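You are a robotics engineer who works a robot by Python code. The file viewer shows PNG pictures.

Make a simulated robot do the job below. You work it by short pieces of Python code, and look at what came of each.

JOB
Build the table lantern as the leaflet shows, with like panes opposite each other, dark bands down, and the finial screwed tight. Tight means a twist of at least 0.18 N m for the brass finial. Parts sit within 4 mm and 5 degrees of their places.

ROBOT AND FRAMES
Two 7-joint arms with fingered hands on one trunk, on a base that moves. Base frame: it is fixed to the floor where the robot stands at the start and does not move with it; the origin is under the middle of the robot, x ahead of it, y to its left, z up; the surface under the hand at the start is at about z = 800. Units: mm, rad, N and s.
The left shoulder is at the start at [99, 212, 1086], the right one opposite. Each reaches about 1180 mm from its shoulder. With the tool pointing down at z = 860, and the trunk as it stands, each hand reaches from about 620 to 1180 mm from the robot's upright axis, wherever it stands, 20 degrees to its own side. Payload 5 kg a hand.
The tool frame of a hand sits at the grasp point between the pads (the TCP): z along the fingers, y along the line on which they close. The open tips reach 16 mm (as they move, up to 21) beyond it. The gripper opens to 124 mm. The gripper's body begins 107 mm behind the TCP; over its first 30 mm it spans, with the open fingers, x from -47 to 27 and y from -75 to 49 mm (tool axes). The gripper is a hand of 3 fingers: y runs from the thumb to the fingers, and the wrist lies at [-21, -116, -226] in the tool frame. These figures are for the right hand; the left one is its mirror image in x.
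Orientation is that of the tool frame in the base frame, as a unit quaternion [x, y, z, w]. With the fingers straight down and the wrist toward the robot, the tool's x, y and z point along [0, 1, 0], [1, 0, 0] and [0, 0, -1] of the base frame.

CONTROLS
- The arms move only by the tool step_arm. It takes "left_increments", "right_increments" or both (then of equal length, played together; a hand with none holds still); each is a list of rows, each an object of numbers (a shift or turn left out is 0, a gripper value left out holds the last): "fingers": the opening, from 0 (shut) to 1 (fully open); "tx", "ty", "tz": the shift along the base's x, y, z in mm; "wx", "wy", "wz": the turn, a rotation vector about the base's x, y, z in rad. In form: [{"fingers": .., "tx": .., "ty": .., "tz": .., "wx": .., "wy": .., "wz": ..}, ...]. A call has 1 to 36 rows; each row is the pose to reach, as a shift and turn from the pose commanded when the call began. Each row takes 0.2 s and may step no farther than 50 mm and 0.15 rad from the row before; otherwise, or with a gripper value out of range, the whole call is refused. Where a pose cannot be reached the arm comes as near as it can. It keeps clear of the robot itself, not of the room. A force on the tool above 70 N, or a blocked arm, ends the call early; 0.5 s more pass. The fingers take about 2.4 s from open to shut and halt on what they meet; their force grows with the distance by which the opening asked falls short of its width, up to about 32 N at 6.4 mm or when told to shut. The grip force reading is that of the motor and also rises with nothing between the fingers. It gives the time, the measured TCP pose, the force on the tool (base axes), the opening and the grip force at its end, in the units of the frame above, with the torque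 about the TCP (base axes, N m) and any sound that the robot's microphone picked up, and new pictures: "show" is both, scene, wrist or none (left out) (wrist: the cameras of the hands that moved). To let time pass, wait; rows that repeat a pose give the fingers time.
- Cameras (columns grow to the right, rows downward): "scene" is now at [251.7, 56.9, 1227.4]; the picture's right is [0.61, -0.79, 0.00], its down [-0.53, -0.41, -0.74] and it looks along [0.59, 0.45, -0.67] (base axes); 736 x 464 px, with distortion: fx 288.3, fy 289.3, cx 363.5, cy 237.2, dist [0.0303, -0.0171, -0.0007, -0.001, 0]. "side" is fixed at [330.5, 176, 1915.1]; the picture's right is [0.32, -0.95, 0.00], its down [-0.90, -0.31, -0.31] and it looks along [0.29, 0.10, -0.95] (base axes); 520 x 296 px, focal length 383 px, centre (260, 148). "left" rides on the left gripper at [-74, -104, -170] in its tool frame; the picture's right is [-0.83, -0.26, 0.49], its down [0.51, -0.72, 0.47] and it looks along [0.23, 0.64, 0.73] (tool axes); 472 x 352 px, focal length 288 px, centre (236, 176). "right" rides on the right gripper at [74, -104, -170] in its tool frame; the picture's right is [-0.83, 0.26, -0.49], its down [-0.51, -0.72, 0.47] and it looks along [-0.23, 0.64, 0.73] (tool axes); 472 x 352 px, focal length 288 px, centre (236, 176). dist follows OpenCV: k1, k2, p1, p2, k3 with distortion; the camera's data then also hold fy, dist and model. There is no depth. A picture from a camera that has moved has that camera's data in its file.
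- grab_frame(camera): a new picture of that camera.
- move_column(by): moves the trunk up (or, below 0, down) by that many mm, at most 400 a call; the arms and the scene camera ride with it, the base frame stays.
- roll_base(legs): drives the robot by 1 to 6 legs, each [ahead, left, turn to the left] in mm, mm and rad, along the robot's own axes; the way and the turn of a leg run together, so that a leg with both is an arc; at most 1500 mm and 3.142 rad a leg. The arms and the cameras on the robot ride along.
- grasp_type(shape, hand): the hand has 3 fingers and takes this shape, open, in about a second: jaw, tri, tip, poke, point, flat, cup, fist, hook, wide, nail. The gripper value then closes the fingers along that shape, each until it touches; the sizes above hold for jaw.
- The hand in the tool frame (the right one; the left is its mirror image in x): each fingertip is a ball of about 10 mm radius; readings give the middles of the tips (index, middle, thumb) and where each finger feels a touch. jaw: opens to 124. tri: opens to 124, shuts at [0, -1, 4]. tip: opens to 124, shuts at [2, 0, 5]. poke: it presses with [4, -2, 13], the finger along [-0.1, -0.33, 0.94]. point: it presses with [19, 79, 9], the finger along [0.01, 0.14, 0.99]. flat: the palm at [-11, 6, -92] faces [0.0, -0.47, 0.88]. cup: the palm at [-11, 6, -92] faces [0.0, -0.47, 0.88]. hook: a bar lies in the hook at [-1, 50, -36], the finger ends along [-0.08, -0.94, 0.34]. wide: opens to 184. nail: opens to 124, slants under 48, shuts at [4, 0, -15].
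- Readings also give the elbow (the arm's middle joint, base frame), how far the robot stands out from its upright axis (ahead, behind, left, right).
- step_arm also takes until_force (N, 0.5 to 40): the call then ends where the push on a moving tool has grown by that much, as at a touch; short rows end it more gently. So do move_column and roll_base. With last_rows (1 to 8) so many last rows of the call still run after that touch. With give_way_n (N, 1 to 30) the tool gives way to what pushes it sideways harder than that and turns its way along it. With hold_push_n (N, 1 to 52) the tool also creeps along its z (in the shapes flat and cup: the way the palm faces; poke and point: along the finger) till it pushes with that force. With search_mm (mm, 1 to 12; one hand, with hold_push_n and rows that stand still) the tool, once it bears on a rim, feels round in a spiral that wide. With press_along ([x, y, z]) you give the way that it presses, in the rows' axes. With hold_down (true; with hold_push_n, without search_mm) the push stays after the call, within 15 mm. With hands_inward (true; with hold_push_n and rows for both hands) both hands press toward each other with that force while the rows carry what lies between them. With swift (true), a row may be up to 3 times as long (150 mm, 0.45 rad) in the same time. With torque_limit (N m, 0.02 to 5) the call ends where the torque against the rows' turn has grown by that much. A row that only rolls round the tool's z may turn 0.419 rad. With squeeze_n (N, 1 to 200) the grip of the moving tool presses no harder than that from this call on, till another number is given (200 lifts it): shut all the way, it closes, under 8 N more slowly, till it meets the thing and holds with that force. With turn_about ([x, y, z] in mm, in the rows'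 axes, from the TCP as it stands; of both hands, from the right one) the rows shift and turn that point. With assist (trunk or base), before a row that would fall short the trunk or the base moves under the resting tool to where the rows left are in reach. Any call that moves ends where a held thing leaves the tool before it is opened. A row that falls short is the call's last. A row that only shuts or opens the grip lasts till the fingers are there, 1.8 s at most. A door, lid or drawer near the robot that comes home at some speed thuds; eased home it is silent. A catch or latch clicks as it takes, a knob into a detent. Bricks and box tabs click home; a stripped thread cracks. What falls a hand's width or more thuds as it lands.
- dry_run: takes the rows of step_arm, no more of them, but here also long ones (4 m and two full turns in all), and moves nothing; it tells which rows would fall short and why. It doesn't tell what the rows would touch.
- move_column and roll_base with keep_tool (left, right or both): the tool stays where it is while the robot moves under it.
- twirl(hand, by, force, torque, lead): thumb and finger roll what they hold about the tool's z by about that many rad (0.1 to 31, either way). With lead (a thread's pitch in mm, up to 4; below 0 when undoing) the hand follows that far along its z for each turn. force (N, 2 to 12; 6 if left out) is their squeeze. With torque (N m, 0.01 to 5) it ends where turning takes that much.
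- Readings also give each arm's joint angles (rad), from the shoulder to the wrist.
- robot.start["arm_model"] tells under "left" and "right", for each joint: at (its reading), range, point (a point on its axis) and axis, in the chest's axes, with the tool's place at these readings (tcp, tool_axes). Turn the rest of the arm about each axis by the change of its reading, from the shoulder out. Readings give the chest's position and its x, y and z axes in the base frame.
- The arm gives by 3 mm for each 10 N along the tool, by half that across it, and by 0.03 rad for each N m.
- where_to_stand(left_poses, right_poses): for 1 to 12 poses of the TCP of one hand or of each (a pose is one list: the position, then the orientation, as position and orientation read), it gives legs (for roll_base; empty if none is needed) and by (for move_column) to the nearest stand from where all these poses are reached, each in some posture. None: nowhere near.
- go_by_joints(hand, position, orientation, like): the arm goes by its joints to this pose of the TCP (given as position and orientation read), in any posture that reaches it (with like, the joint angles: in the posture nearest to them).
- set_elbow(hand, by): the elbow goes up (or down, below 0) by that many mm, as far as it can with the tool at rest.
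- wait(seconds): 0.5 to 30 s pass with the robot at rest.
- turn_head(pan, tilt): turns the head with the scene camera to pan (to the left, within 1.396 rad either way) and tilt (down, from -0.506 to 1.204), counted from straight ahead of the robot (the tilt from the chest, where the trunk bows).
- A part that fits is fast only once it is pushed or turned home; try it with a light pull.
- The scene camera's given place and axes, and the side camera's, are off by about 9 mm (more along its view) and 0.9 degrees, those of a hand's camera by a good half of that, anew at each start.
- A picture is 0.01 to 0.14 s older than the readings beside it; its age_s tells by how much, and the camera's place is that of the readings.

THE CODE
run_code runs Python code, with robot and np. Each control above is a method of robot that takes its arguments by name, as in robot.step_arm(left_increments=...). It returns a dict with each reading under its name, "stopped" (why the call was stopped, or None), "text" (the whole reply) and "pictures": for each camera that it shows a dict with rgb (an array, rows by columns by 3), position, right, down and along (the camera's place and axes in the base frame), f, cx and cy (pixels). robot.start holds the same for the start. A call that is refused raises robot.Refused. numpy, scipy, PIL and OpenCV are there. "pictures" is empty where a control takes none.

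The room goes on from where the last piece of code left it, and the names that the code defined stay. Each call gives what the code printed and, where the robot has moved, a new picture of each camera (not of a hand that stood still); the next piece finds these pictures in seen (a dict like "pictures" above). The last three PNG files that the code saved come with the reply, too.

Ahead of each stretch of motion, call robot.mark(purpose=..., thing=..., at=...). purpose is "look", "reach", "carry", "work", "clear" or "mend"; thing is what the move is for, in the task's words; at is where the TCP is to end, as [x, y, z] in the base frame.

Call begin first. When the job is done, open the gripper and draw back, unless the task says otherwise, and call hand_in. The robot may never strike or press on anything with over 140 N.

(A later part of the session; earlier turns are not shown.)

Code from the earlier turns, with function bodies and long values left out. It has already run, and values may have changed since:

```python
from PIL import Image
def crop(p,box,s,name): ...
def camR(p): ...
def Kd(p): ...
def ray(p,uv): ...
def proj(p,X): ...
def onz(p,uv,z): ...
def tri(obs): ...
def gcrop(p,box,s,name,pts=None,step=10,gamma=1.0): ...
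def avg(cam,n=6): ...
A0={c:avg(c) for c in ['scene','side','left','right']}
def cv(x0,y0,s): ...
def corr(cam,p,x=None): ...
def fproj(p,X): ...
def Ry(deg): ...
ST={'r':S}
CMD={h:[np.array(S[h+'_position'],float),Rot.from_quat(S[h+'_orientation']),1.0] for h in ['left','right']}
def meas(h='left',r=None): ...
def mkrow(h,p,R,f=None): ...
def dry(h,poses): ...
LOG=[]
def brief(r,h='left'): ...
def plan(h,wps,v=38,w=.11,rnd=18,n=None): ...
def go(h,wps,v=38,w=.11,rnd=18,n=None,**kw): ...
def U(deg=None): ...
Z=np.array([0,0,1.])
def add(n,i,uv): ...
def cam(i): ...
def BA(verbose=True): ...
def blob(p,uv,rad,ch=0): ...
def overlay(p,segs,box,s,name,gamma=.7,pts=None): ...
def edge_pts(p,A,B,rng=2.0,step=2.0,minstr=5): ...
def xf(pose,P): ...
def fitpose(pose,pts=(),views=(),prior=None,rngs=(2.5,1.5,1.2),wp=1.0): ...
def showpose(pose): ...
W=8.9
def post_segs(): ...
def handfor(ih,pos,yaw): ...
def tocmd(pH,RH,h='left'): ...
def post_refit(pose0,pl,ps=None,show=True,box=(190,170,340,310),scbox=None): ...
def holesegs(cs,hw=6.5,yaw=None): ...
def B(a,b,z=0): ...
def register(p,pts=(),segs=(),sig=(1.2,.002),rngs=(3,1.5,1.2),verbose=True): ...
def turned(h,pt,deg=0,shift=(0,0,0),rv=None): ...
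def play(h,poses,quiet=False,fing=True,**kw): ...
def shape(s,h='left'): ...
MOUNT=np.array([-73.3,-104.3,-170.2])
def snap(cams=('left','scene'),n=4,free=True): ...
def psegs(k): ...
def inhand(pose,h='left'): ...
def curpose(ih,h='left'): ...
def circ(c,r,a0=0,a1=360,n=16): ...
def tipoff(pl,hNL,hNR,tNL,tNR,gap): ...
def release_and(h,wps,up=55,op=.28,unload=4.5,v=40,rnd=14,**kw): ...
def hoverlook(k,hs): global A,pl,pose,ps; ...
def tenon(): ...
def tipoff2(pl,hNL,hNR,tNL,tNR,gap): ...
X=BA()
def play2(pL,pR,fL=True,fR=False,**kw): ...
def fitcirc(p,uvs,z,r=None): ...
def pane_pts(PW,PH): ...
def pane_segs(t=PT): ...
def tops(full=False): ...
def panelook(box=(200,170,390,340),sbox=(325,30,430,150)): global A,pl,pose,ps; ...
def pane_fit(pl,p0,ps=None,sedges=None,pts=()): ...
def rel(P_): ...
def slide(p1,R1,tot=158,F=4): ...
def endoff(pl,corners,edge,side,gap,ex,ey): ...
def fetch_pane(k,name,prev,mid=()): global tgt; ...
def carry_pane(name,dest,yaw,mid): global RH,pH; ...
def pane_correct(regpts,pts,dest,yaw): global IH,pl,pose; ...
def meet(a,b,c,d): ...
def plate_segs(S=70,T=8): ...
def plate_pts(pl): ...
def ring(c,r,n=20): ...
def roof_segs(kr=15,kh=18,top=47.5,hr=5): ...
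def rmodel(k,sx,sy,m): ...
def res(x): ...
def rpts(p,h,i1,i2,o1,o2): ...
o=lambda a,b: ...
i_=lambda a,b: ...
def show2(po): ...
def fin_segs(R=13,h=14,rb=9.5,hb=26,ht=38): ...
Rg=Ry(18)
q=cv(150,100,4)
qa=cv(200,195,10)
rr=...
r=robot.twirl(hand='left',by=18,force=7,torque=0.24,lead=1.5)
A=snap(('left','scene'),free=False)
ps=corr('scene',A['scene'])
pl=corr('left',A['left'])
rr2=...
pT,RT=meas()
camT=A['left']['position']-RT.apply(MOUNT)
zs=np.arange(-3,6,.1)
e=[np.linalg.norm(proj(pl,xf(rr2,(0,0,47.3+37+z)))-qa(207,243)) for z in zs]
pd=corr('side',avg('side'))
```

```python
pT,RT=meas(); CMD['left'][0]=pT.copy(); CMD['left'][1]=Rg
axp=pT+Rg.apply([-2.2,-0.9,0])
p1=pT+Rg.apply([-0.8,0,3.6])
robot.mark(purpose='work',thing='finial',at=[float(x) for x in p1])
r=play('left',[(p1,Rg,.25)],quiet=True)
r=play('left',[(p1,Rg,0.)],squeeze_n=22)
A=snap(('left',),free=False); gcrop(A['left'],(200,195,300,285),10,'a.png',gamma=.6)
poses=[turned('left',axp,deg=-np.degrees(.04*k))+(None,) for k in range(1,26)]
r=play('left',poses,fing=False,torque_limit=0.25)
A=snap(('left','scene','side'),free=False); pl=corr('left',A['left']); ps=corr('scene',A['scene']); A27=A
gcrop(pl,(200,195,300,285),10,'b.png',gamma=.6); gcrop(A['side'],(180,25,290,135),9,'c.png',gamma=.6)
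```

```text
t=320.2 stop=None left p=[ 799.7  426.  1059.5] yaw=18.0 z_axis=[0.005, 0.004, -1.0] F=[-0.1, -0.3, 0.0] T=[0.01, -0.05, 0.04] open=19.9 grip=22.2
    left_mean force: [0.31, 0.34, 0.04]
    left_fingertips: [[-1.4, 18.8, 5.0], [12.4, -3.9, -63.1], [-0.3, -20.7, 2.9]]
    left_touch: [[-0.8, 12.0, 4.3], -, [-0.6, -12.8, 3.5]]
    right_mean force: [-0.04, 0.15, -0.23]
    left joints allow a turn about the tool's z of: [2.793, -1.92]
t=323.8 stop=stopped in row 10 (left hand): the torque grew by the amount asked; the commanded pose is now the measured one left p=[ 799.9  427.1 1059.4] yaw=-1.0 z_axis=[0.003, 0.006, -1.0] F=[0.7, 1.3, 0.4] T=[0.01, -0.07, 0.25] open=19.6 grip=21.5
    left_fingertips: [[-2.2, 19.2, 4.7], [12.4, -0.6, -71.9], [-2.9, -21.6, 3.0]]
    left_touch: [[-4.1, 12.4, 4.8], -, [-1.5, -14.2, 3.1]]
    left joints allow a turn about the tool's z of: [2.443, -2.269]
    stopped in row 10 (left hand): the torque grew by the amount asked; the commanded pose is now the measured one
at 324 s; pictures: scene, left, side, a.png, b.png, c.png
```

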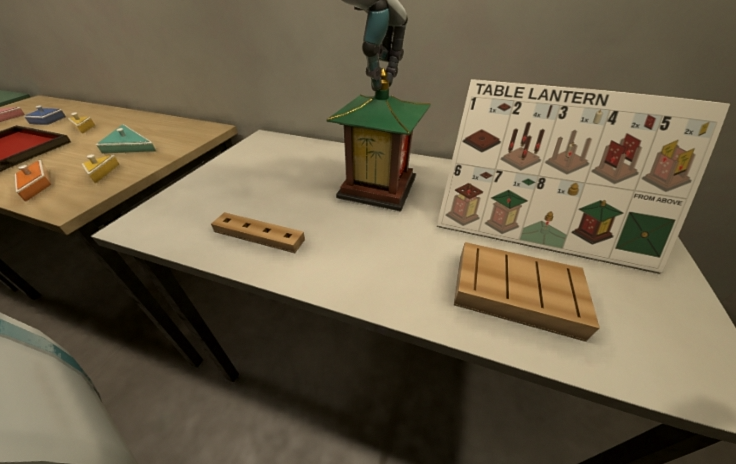

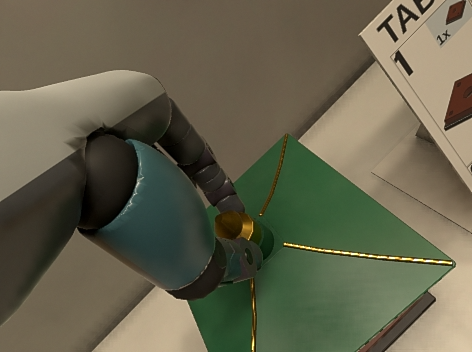

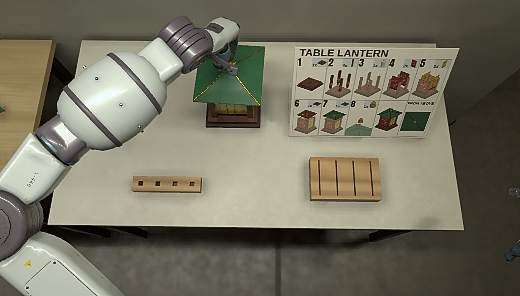

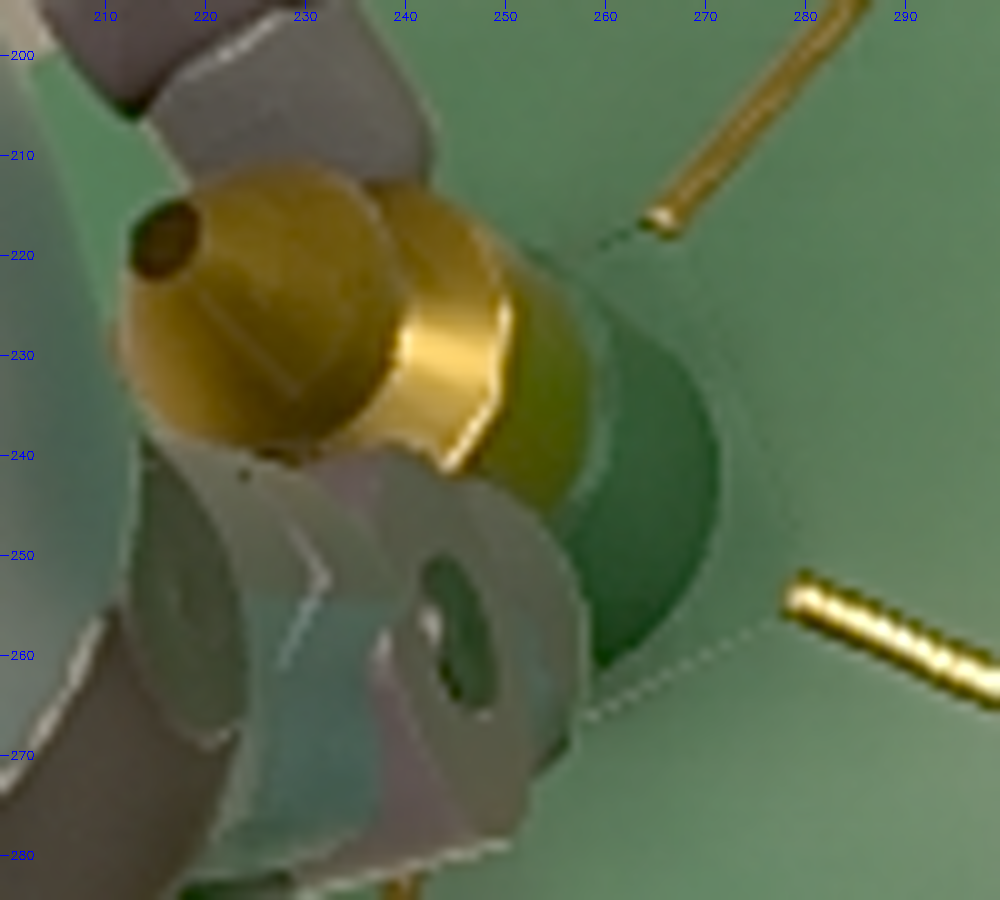

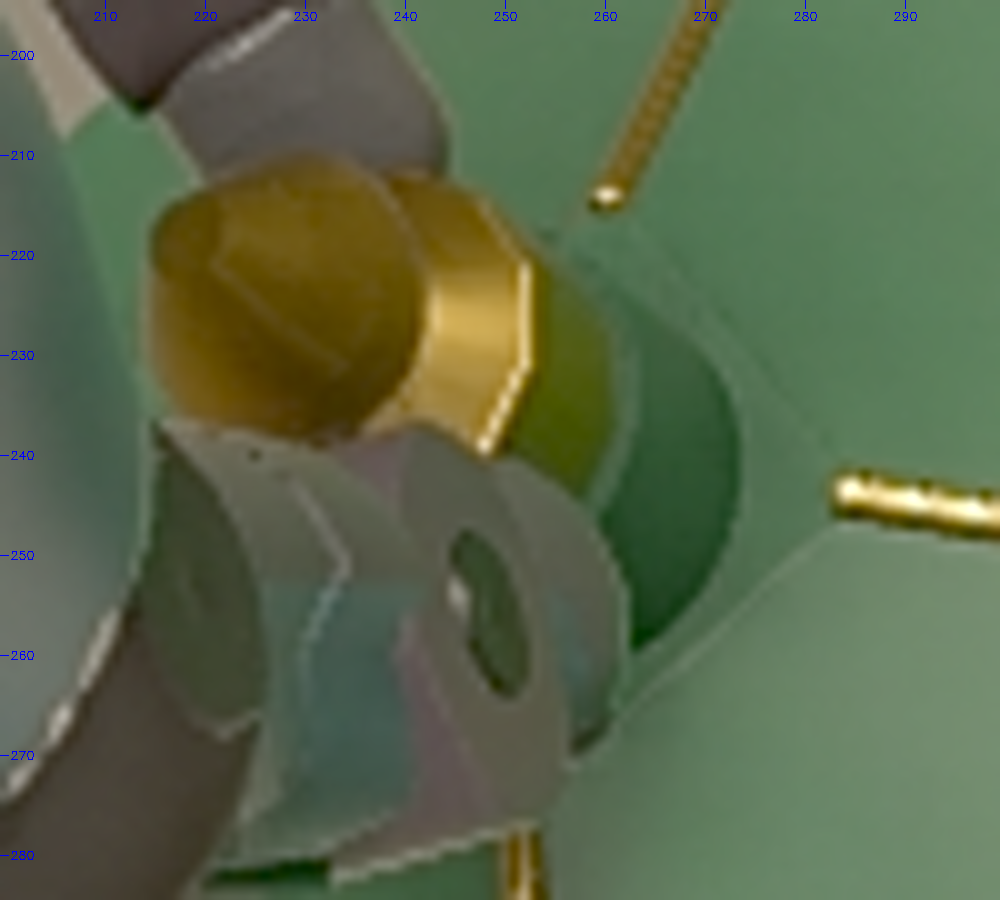

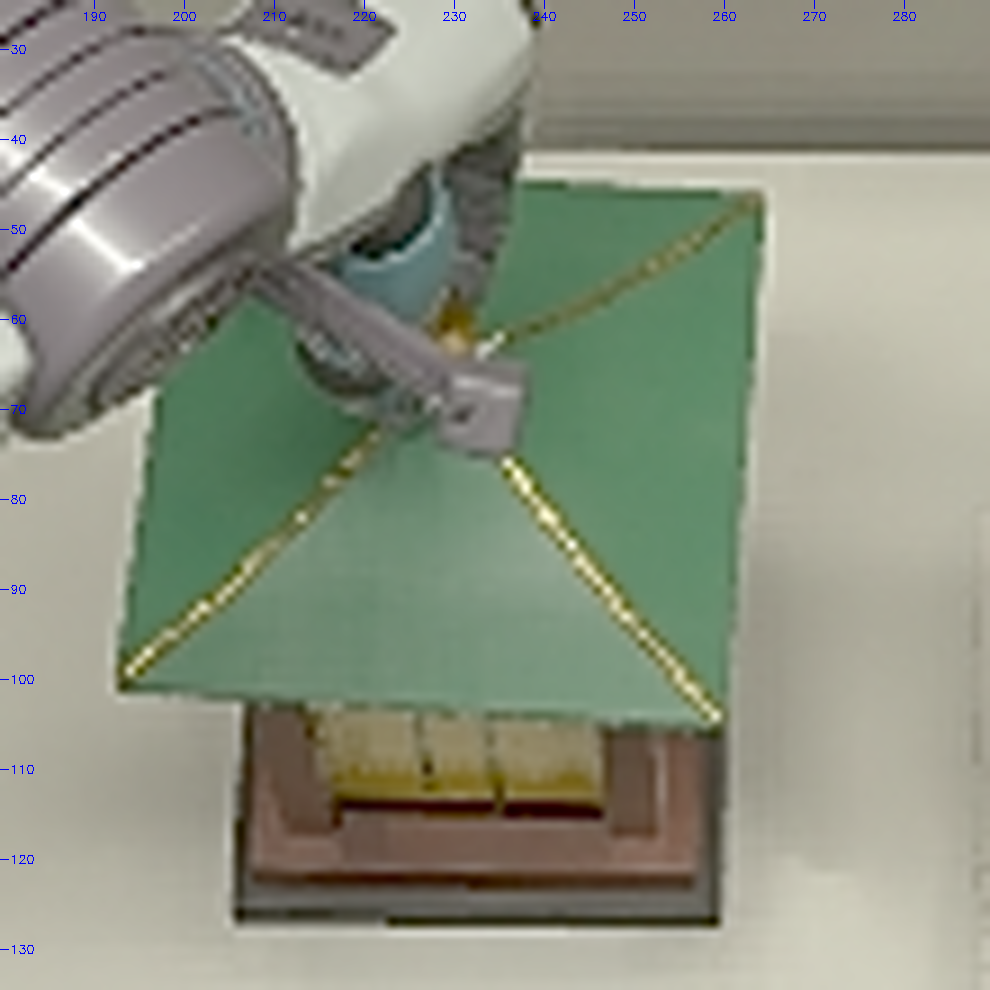

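```python
g=robot.grab_frame(camera='left'); print(g.keys()); print(g['text'])
gcrop(pl,(150,100,470,352),4,'b.png',gamma=.6)
overlay(ps,[(X['cNL'],X['cNR']),(X['cNR'],X['cFR'])]+[(B(a,b,0),B(a,b,150)) for a,b in [(-55-W,55+W),(-55-W,-55-W),(55+W,-55-W)]],(320,80,440,215),8,'c.png',gamma=.6)
```

```text
dict_keys(['stopped', 'text', 'taken', 'pictures'])
taken
at 324 s; pictures: b.png, c.png
```

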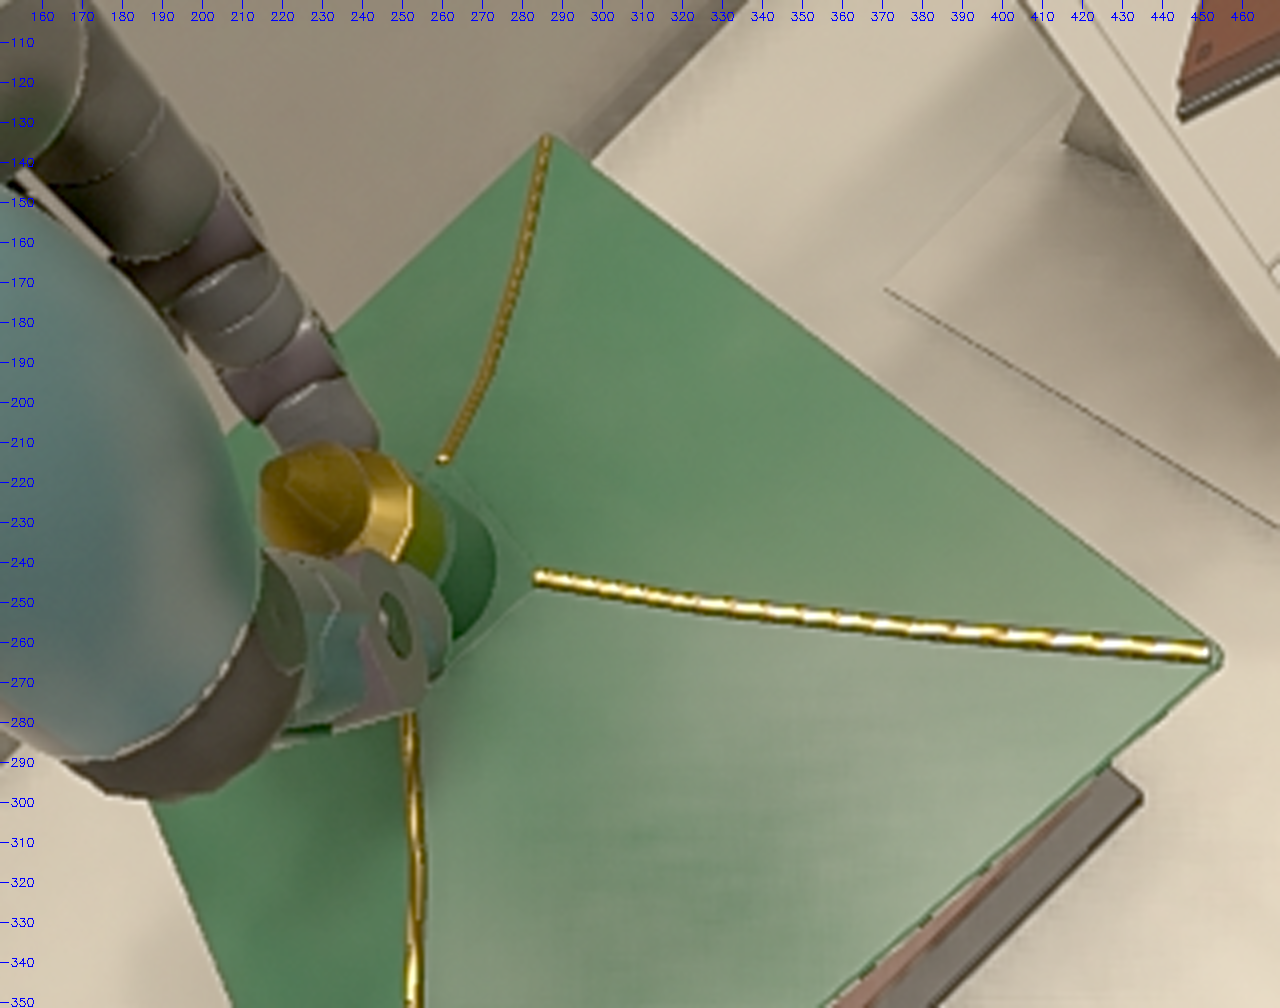

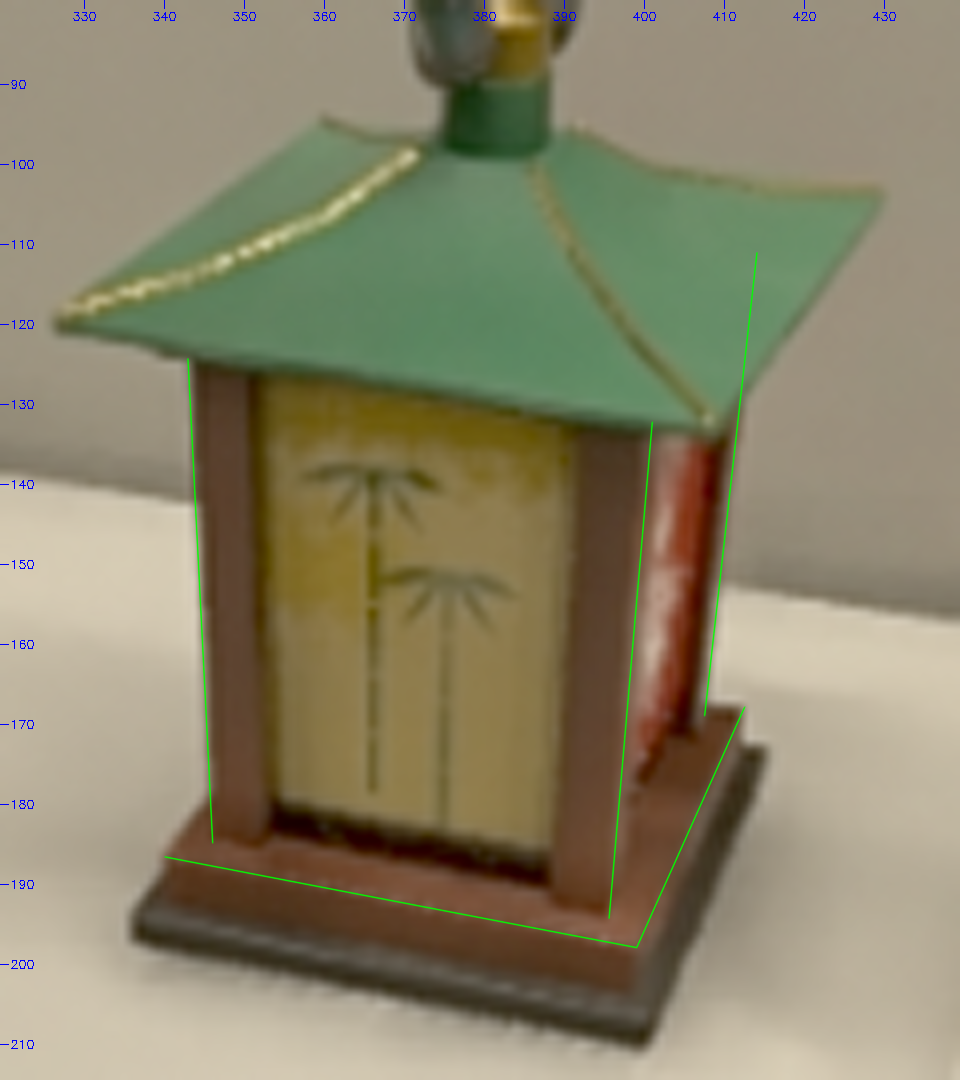

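```python
rr3=fitpose(rr2,[(pl,i_(1,-1),qa(606,197)),(pl,i_(-1,-1),qa(847,491)),(pl,o(1,-1),q(546,140)),(pl,o(-1,-1),q(1205,651))],prior=lambda x:np.r_[x[3:5]*300]); show2(rr3)
r=robot.wait(seconds=0.5); ST['r']=r; LOG.append(r); brief(r,'left')
print([l for l in r['text'].split('\n') if 'torque' in l])
print(np.std([x['right_ft_torque'] for x in LOG if 'right_ft_torque' in x],axis=0), np.mean([x['left_ft_torque'] for x in LOG[-30:-3] if 'left_ft_torque' in x],axis=0))
```

```text
fit rms 0.23 n 10
origin [798.77 424.48 998.51] yaw 14.8 axis (deg) [ 0.   -0.01]
   hole low/top [-1.65 -1.76 40.06] [-1.66 -1.76 62.36]
t=324.3 stop=None left p=[ 799.9  427.3 1059.3] yaw=-1.1 z_axis=[0.003, 0.006, -1.0] F=[1.0, -0.2, -0.6] T=[0.04, -0.05, 0.28] open=19.6 grip=22.6
    left_mean force: [0.33, 0.53, -0.22]
    left_fingertips: [[-2.2, 19.2, 4.7], [12.4, -0.6, -71.9], [-2.9, -21.6, 3.0]]
    left_touch: [[-4.1, 11.9, 5.7], -, [-2.5, -14.6, 2.5]]
    right_mean force: [0.17, 0.28, -0.37]
['left_ft_torque: [0.04, -0.05, 0.28]', 'right_ft_torque: [0.03, -0.02, 0.02]']
[0.02 0.02 0.02] [-0.01  0.01  0.  ]
at 324 s; pictures: scene, side
```

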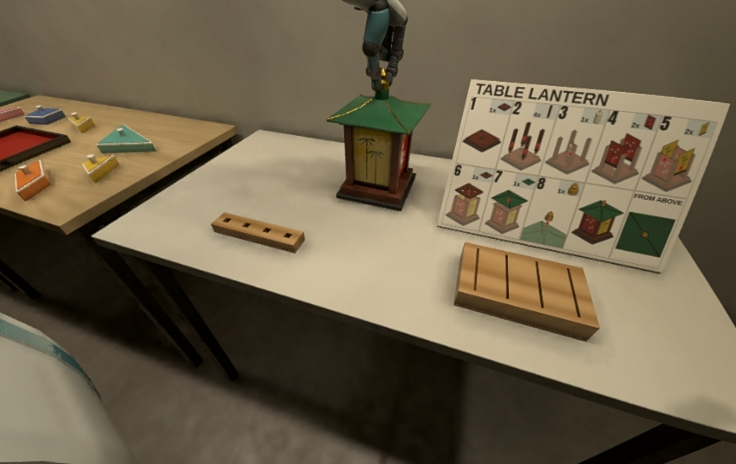

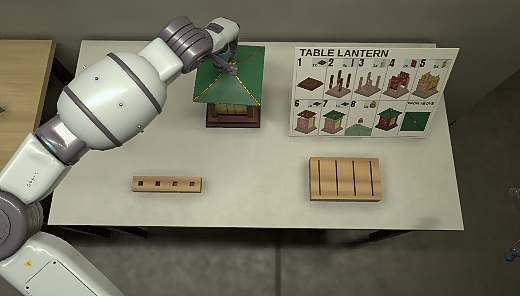

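```python
pT,RT=meas(); CMD['left'][0]=pT.copy(); CMD['left'][1]=RT
pe=np.array([620,500,1130.])
robot.mark(purpose='clear',thing='finial',at=[float(x) for x in pe])
r=play('left',[(pT,RT,.36),(pT+8*Z,RT,.42),(pT+28*Z,RT,.48),(pT+50*Z,RT,.54)],quiet=True); print(r['stopped'])
A=snap(('left',)); A28=A
r=go('left',[(pT+np.array([-25,10,80]),Ry(0),.65),(pe,Ry(0),1.)],v=36)
A=snap(('left','scene','side')); pl=corr('left',A['left']); ps=corr('scene',A['scene']); pd=corr('side',A['side']); A29=A
gcrop(ps,(320,55,440,215),7,'a.png',gamma=.6); gcrop(pd,(180,25,290,135),9,'b.png',gamma=.6); gcrop(A28['left'],(150,100,470,352),4,'c.png',gamma=.6)
```

```text
None
t=328.7 stop=None left p=[ 619.8  499.3 1129.9] yaw=-0.5 z_axis=[0.01, 0.004, -1.0] F=[0.4, 0.4, -0.6] T=[0.02, 0.01, -0.02] open=108.2 grip=0.1
    left_fingertips: [[0.4, 65.2, 5.0], [12.0, -3.6, -56.9], [-0.5, -67.2, 3.4]]
    left joints allow a turn about the tool's z of: [2.967, -2.793]
at 330 s; pictures: scene, left, side, a.png, b.png, c.png
```

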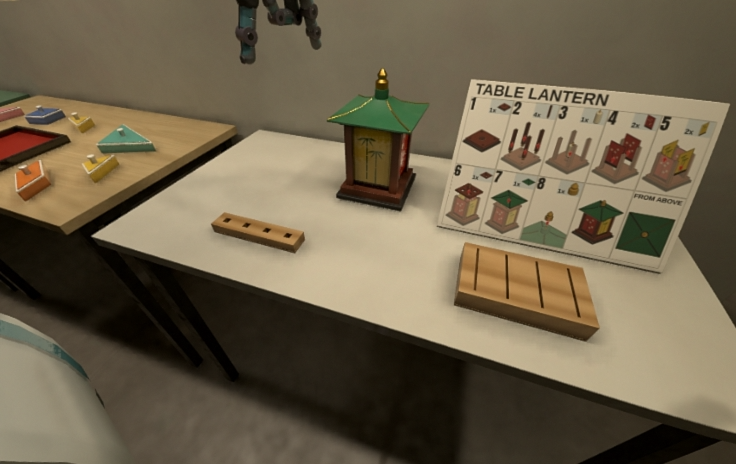

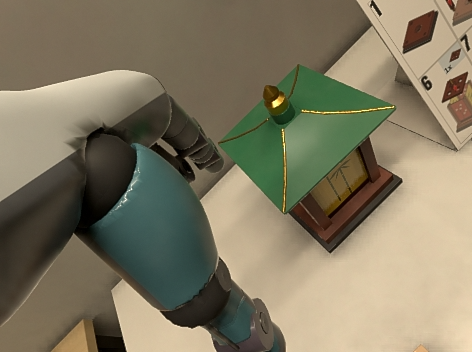

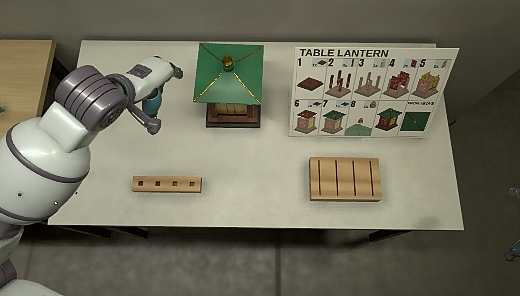

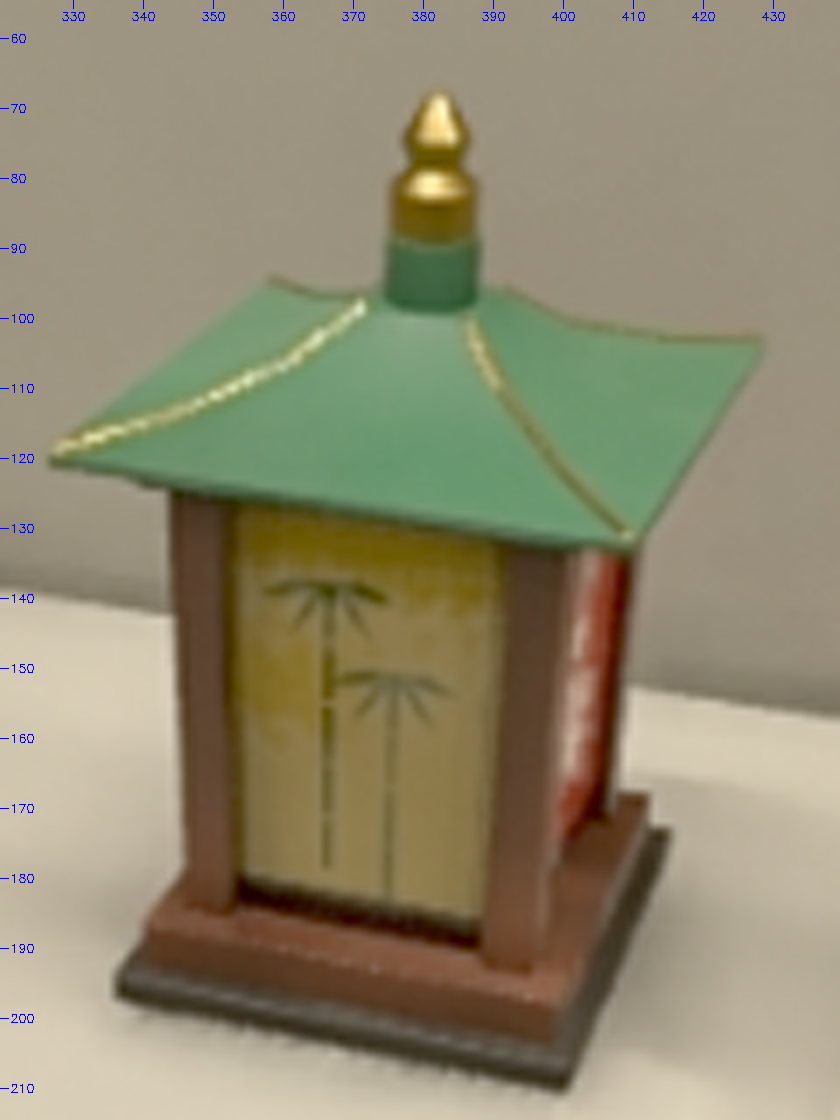

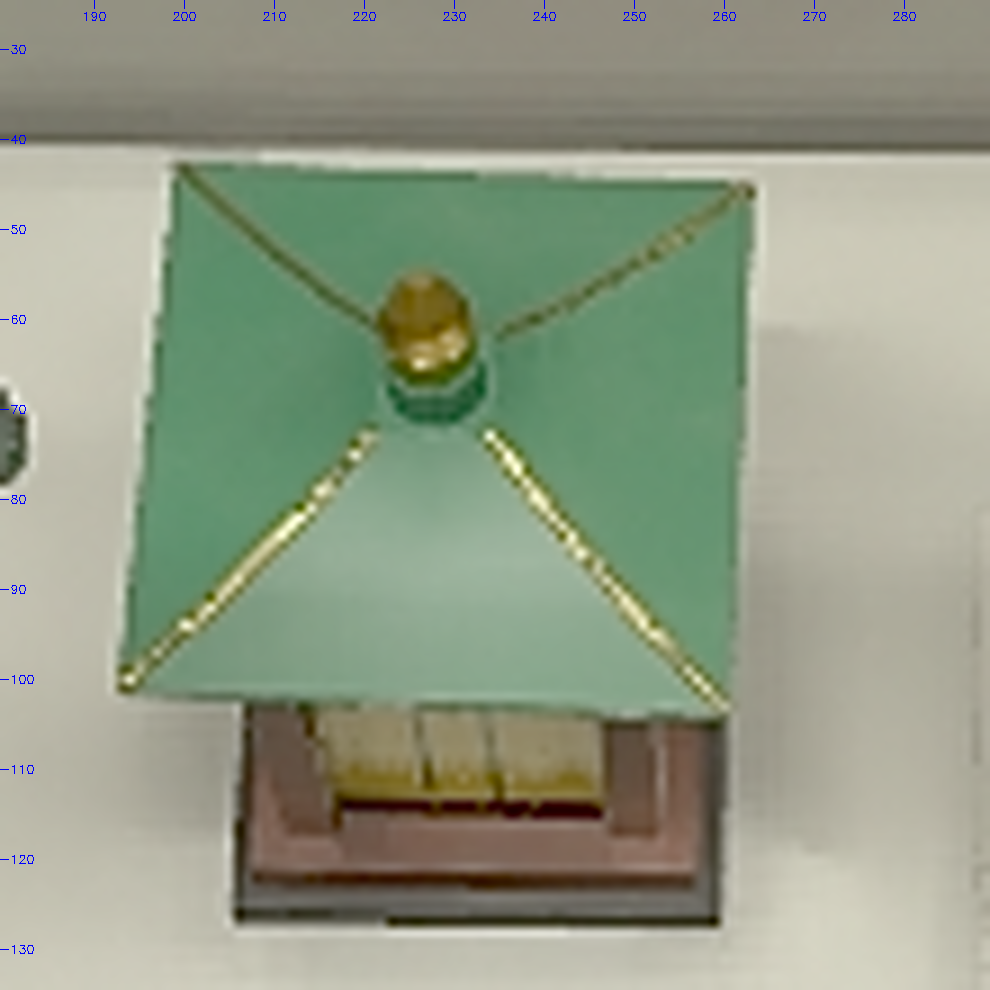

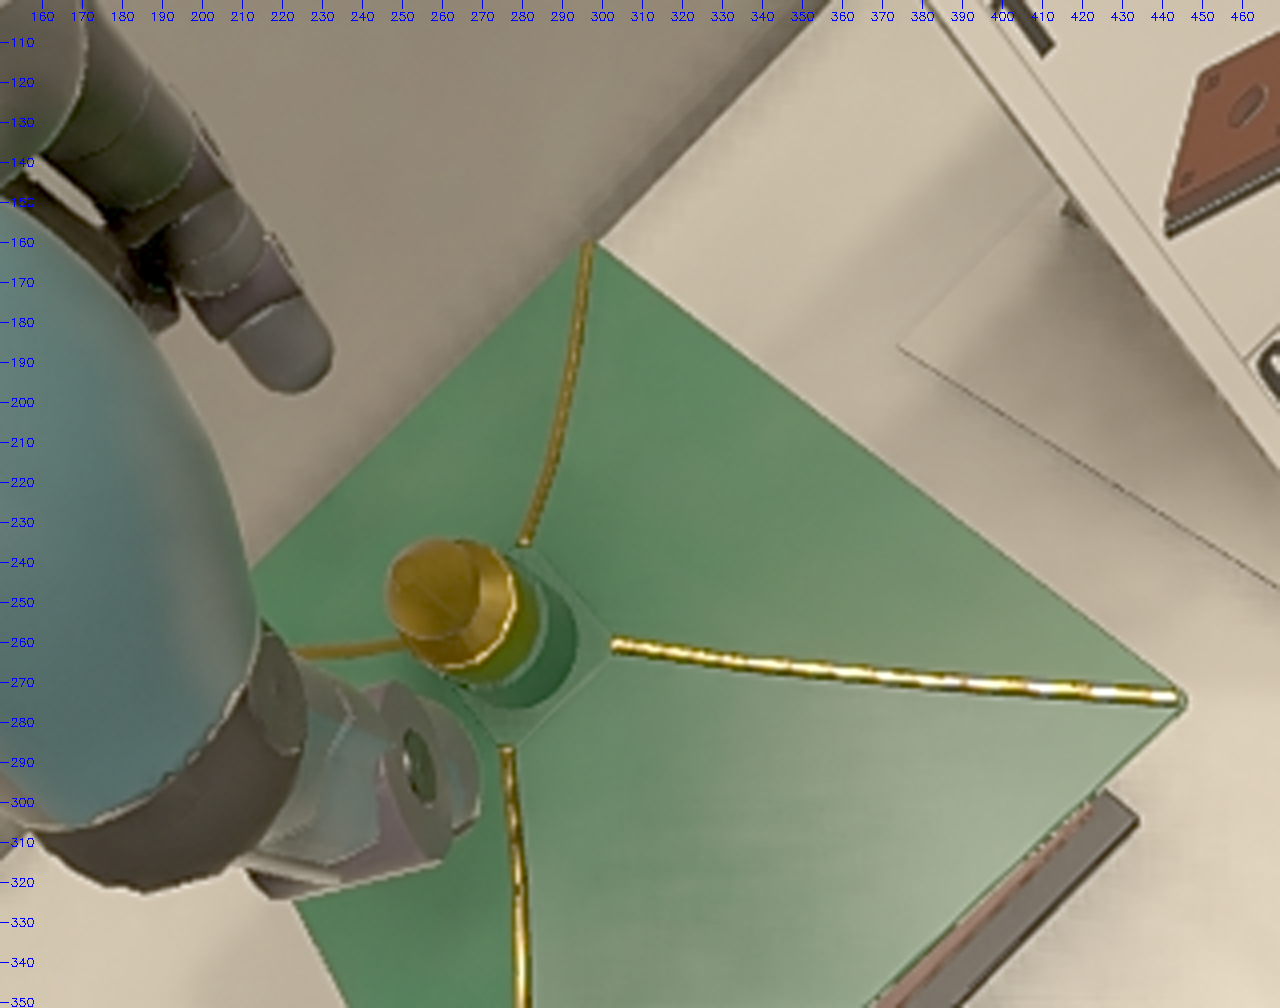

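```python
p28=corr('left',A28['left']); qd=cv(180,25,9); qs=cv(320,55,7)
f1=fitpose(rr2,[(p28,i_(1,-1),q(524,542)),(p28,i_(-1,-1),q(617,644)),(p28,i_(-1,1),q(507,750)),(p28,o(1,-1),q(588,245)),(p28,o(-1,-1),q(1172,697))]); show2(f1)
f2=fitpose(rr2,[(pd,o(-1,1),qd(126,685)),(pd,o(-1,-1),qd(722,703)),(pd,o(1,-1),qd(748,190)),(pd,o(1,1),qd(181,169)),(ps,o(-1,1),qs(55,453)),(ps,o(-1,-1),qs(630,537)),(ps,o(1,-1),qs(758,340)),(ps,o(1,1),qs(272,279))]); show2(f2)
im=np.vstack([np.hstack([np.clip(A0[c]['rgb'],0,255).astype(np.uint8),np.clip(A[c]['rgb'],0,255).astype(np.uint8)]) for c in ('scene',)]); Image.fromarray(im).save('a.png')
im=np.hstack([np.clip(A0['side']['rgb'],0,255).astype(np.uint8),np.clip(A['side']['rgb'],0,255).astype(np.uint8)]); Image.fromarray(im).save('b.png')
gcrop(pl,(210,55,415,260),5,'c.png',gamma=.6)
print([(x['t'],k,x[k]) for x in LOG for k in x if 'sound' in k.lower() or 'heard' in k.lower()])
```

```text
fit rms 0.19 n 10
origin [799.67 426.39 998.  ] yaw 16.3 axis (deg) [ 0.07 -0.74]
   hole low/top [-0.29 -0.53 39.55] [-0.35 -0.81 61.85]
fit rms 0.18 n 16
origin [799.86 426.34 996.38] yaw 16.5 axis (deg) [ 0.17 -0.1 ]
   hole low/top [ 0.01 -0.38 37.94] [ 0.06 -0.44 60.24]
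[]
at 330 s; pictures: a.png, b.png, c.png
```

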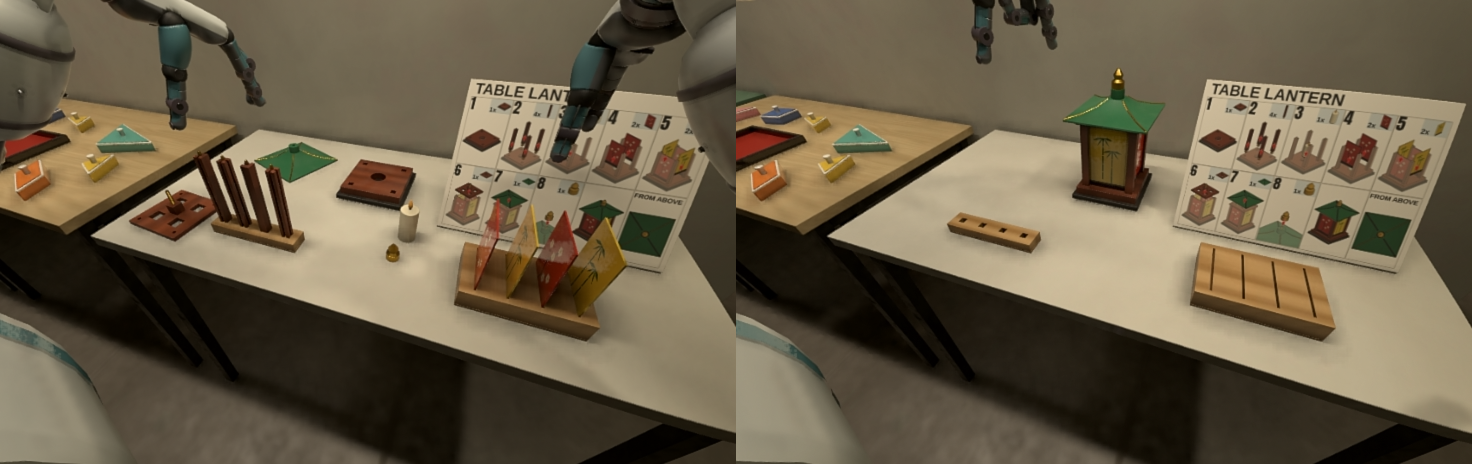

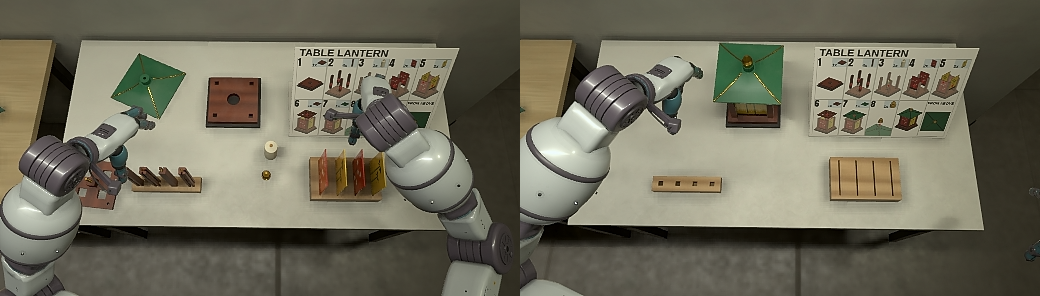

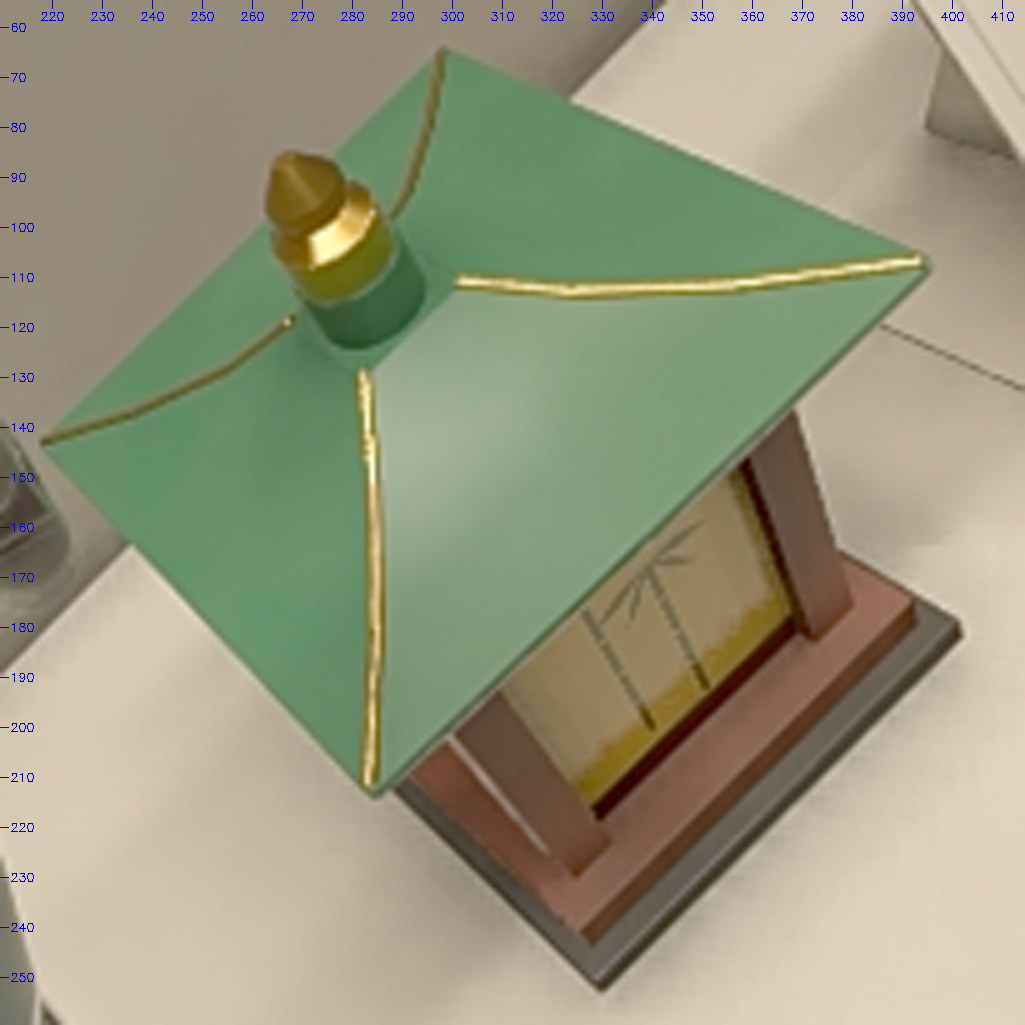

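Request:
hand_in()

```text
Handed in.
```

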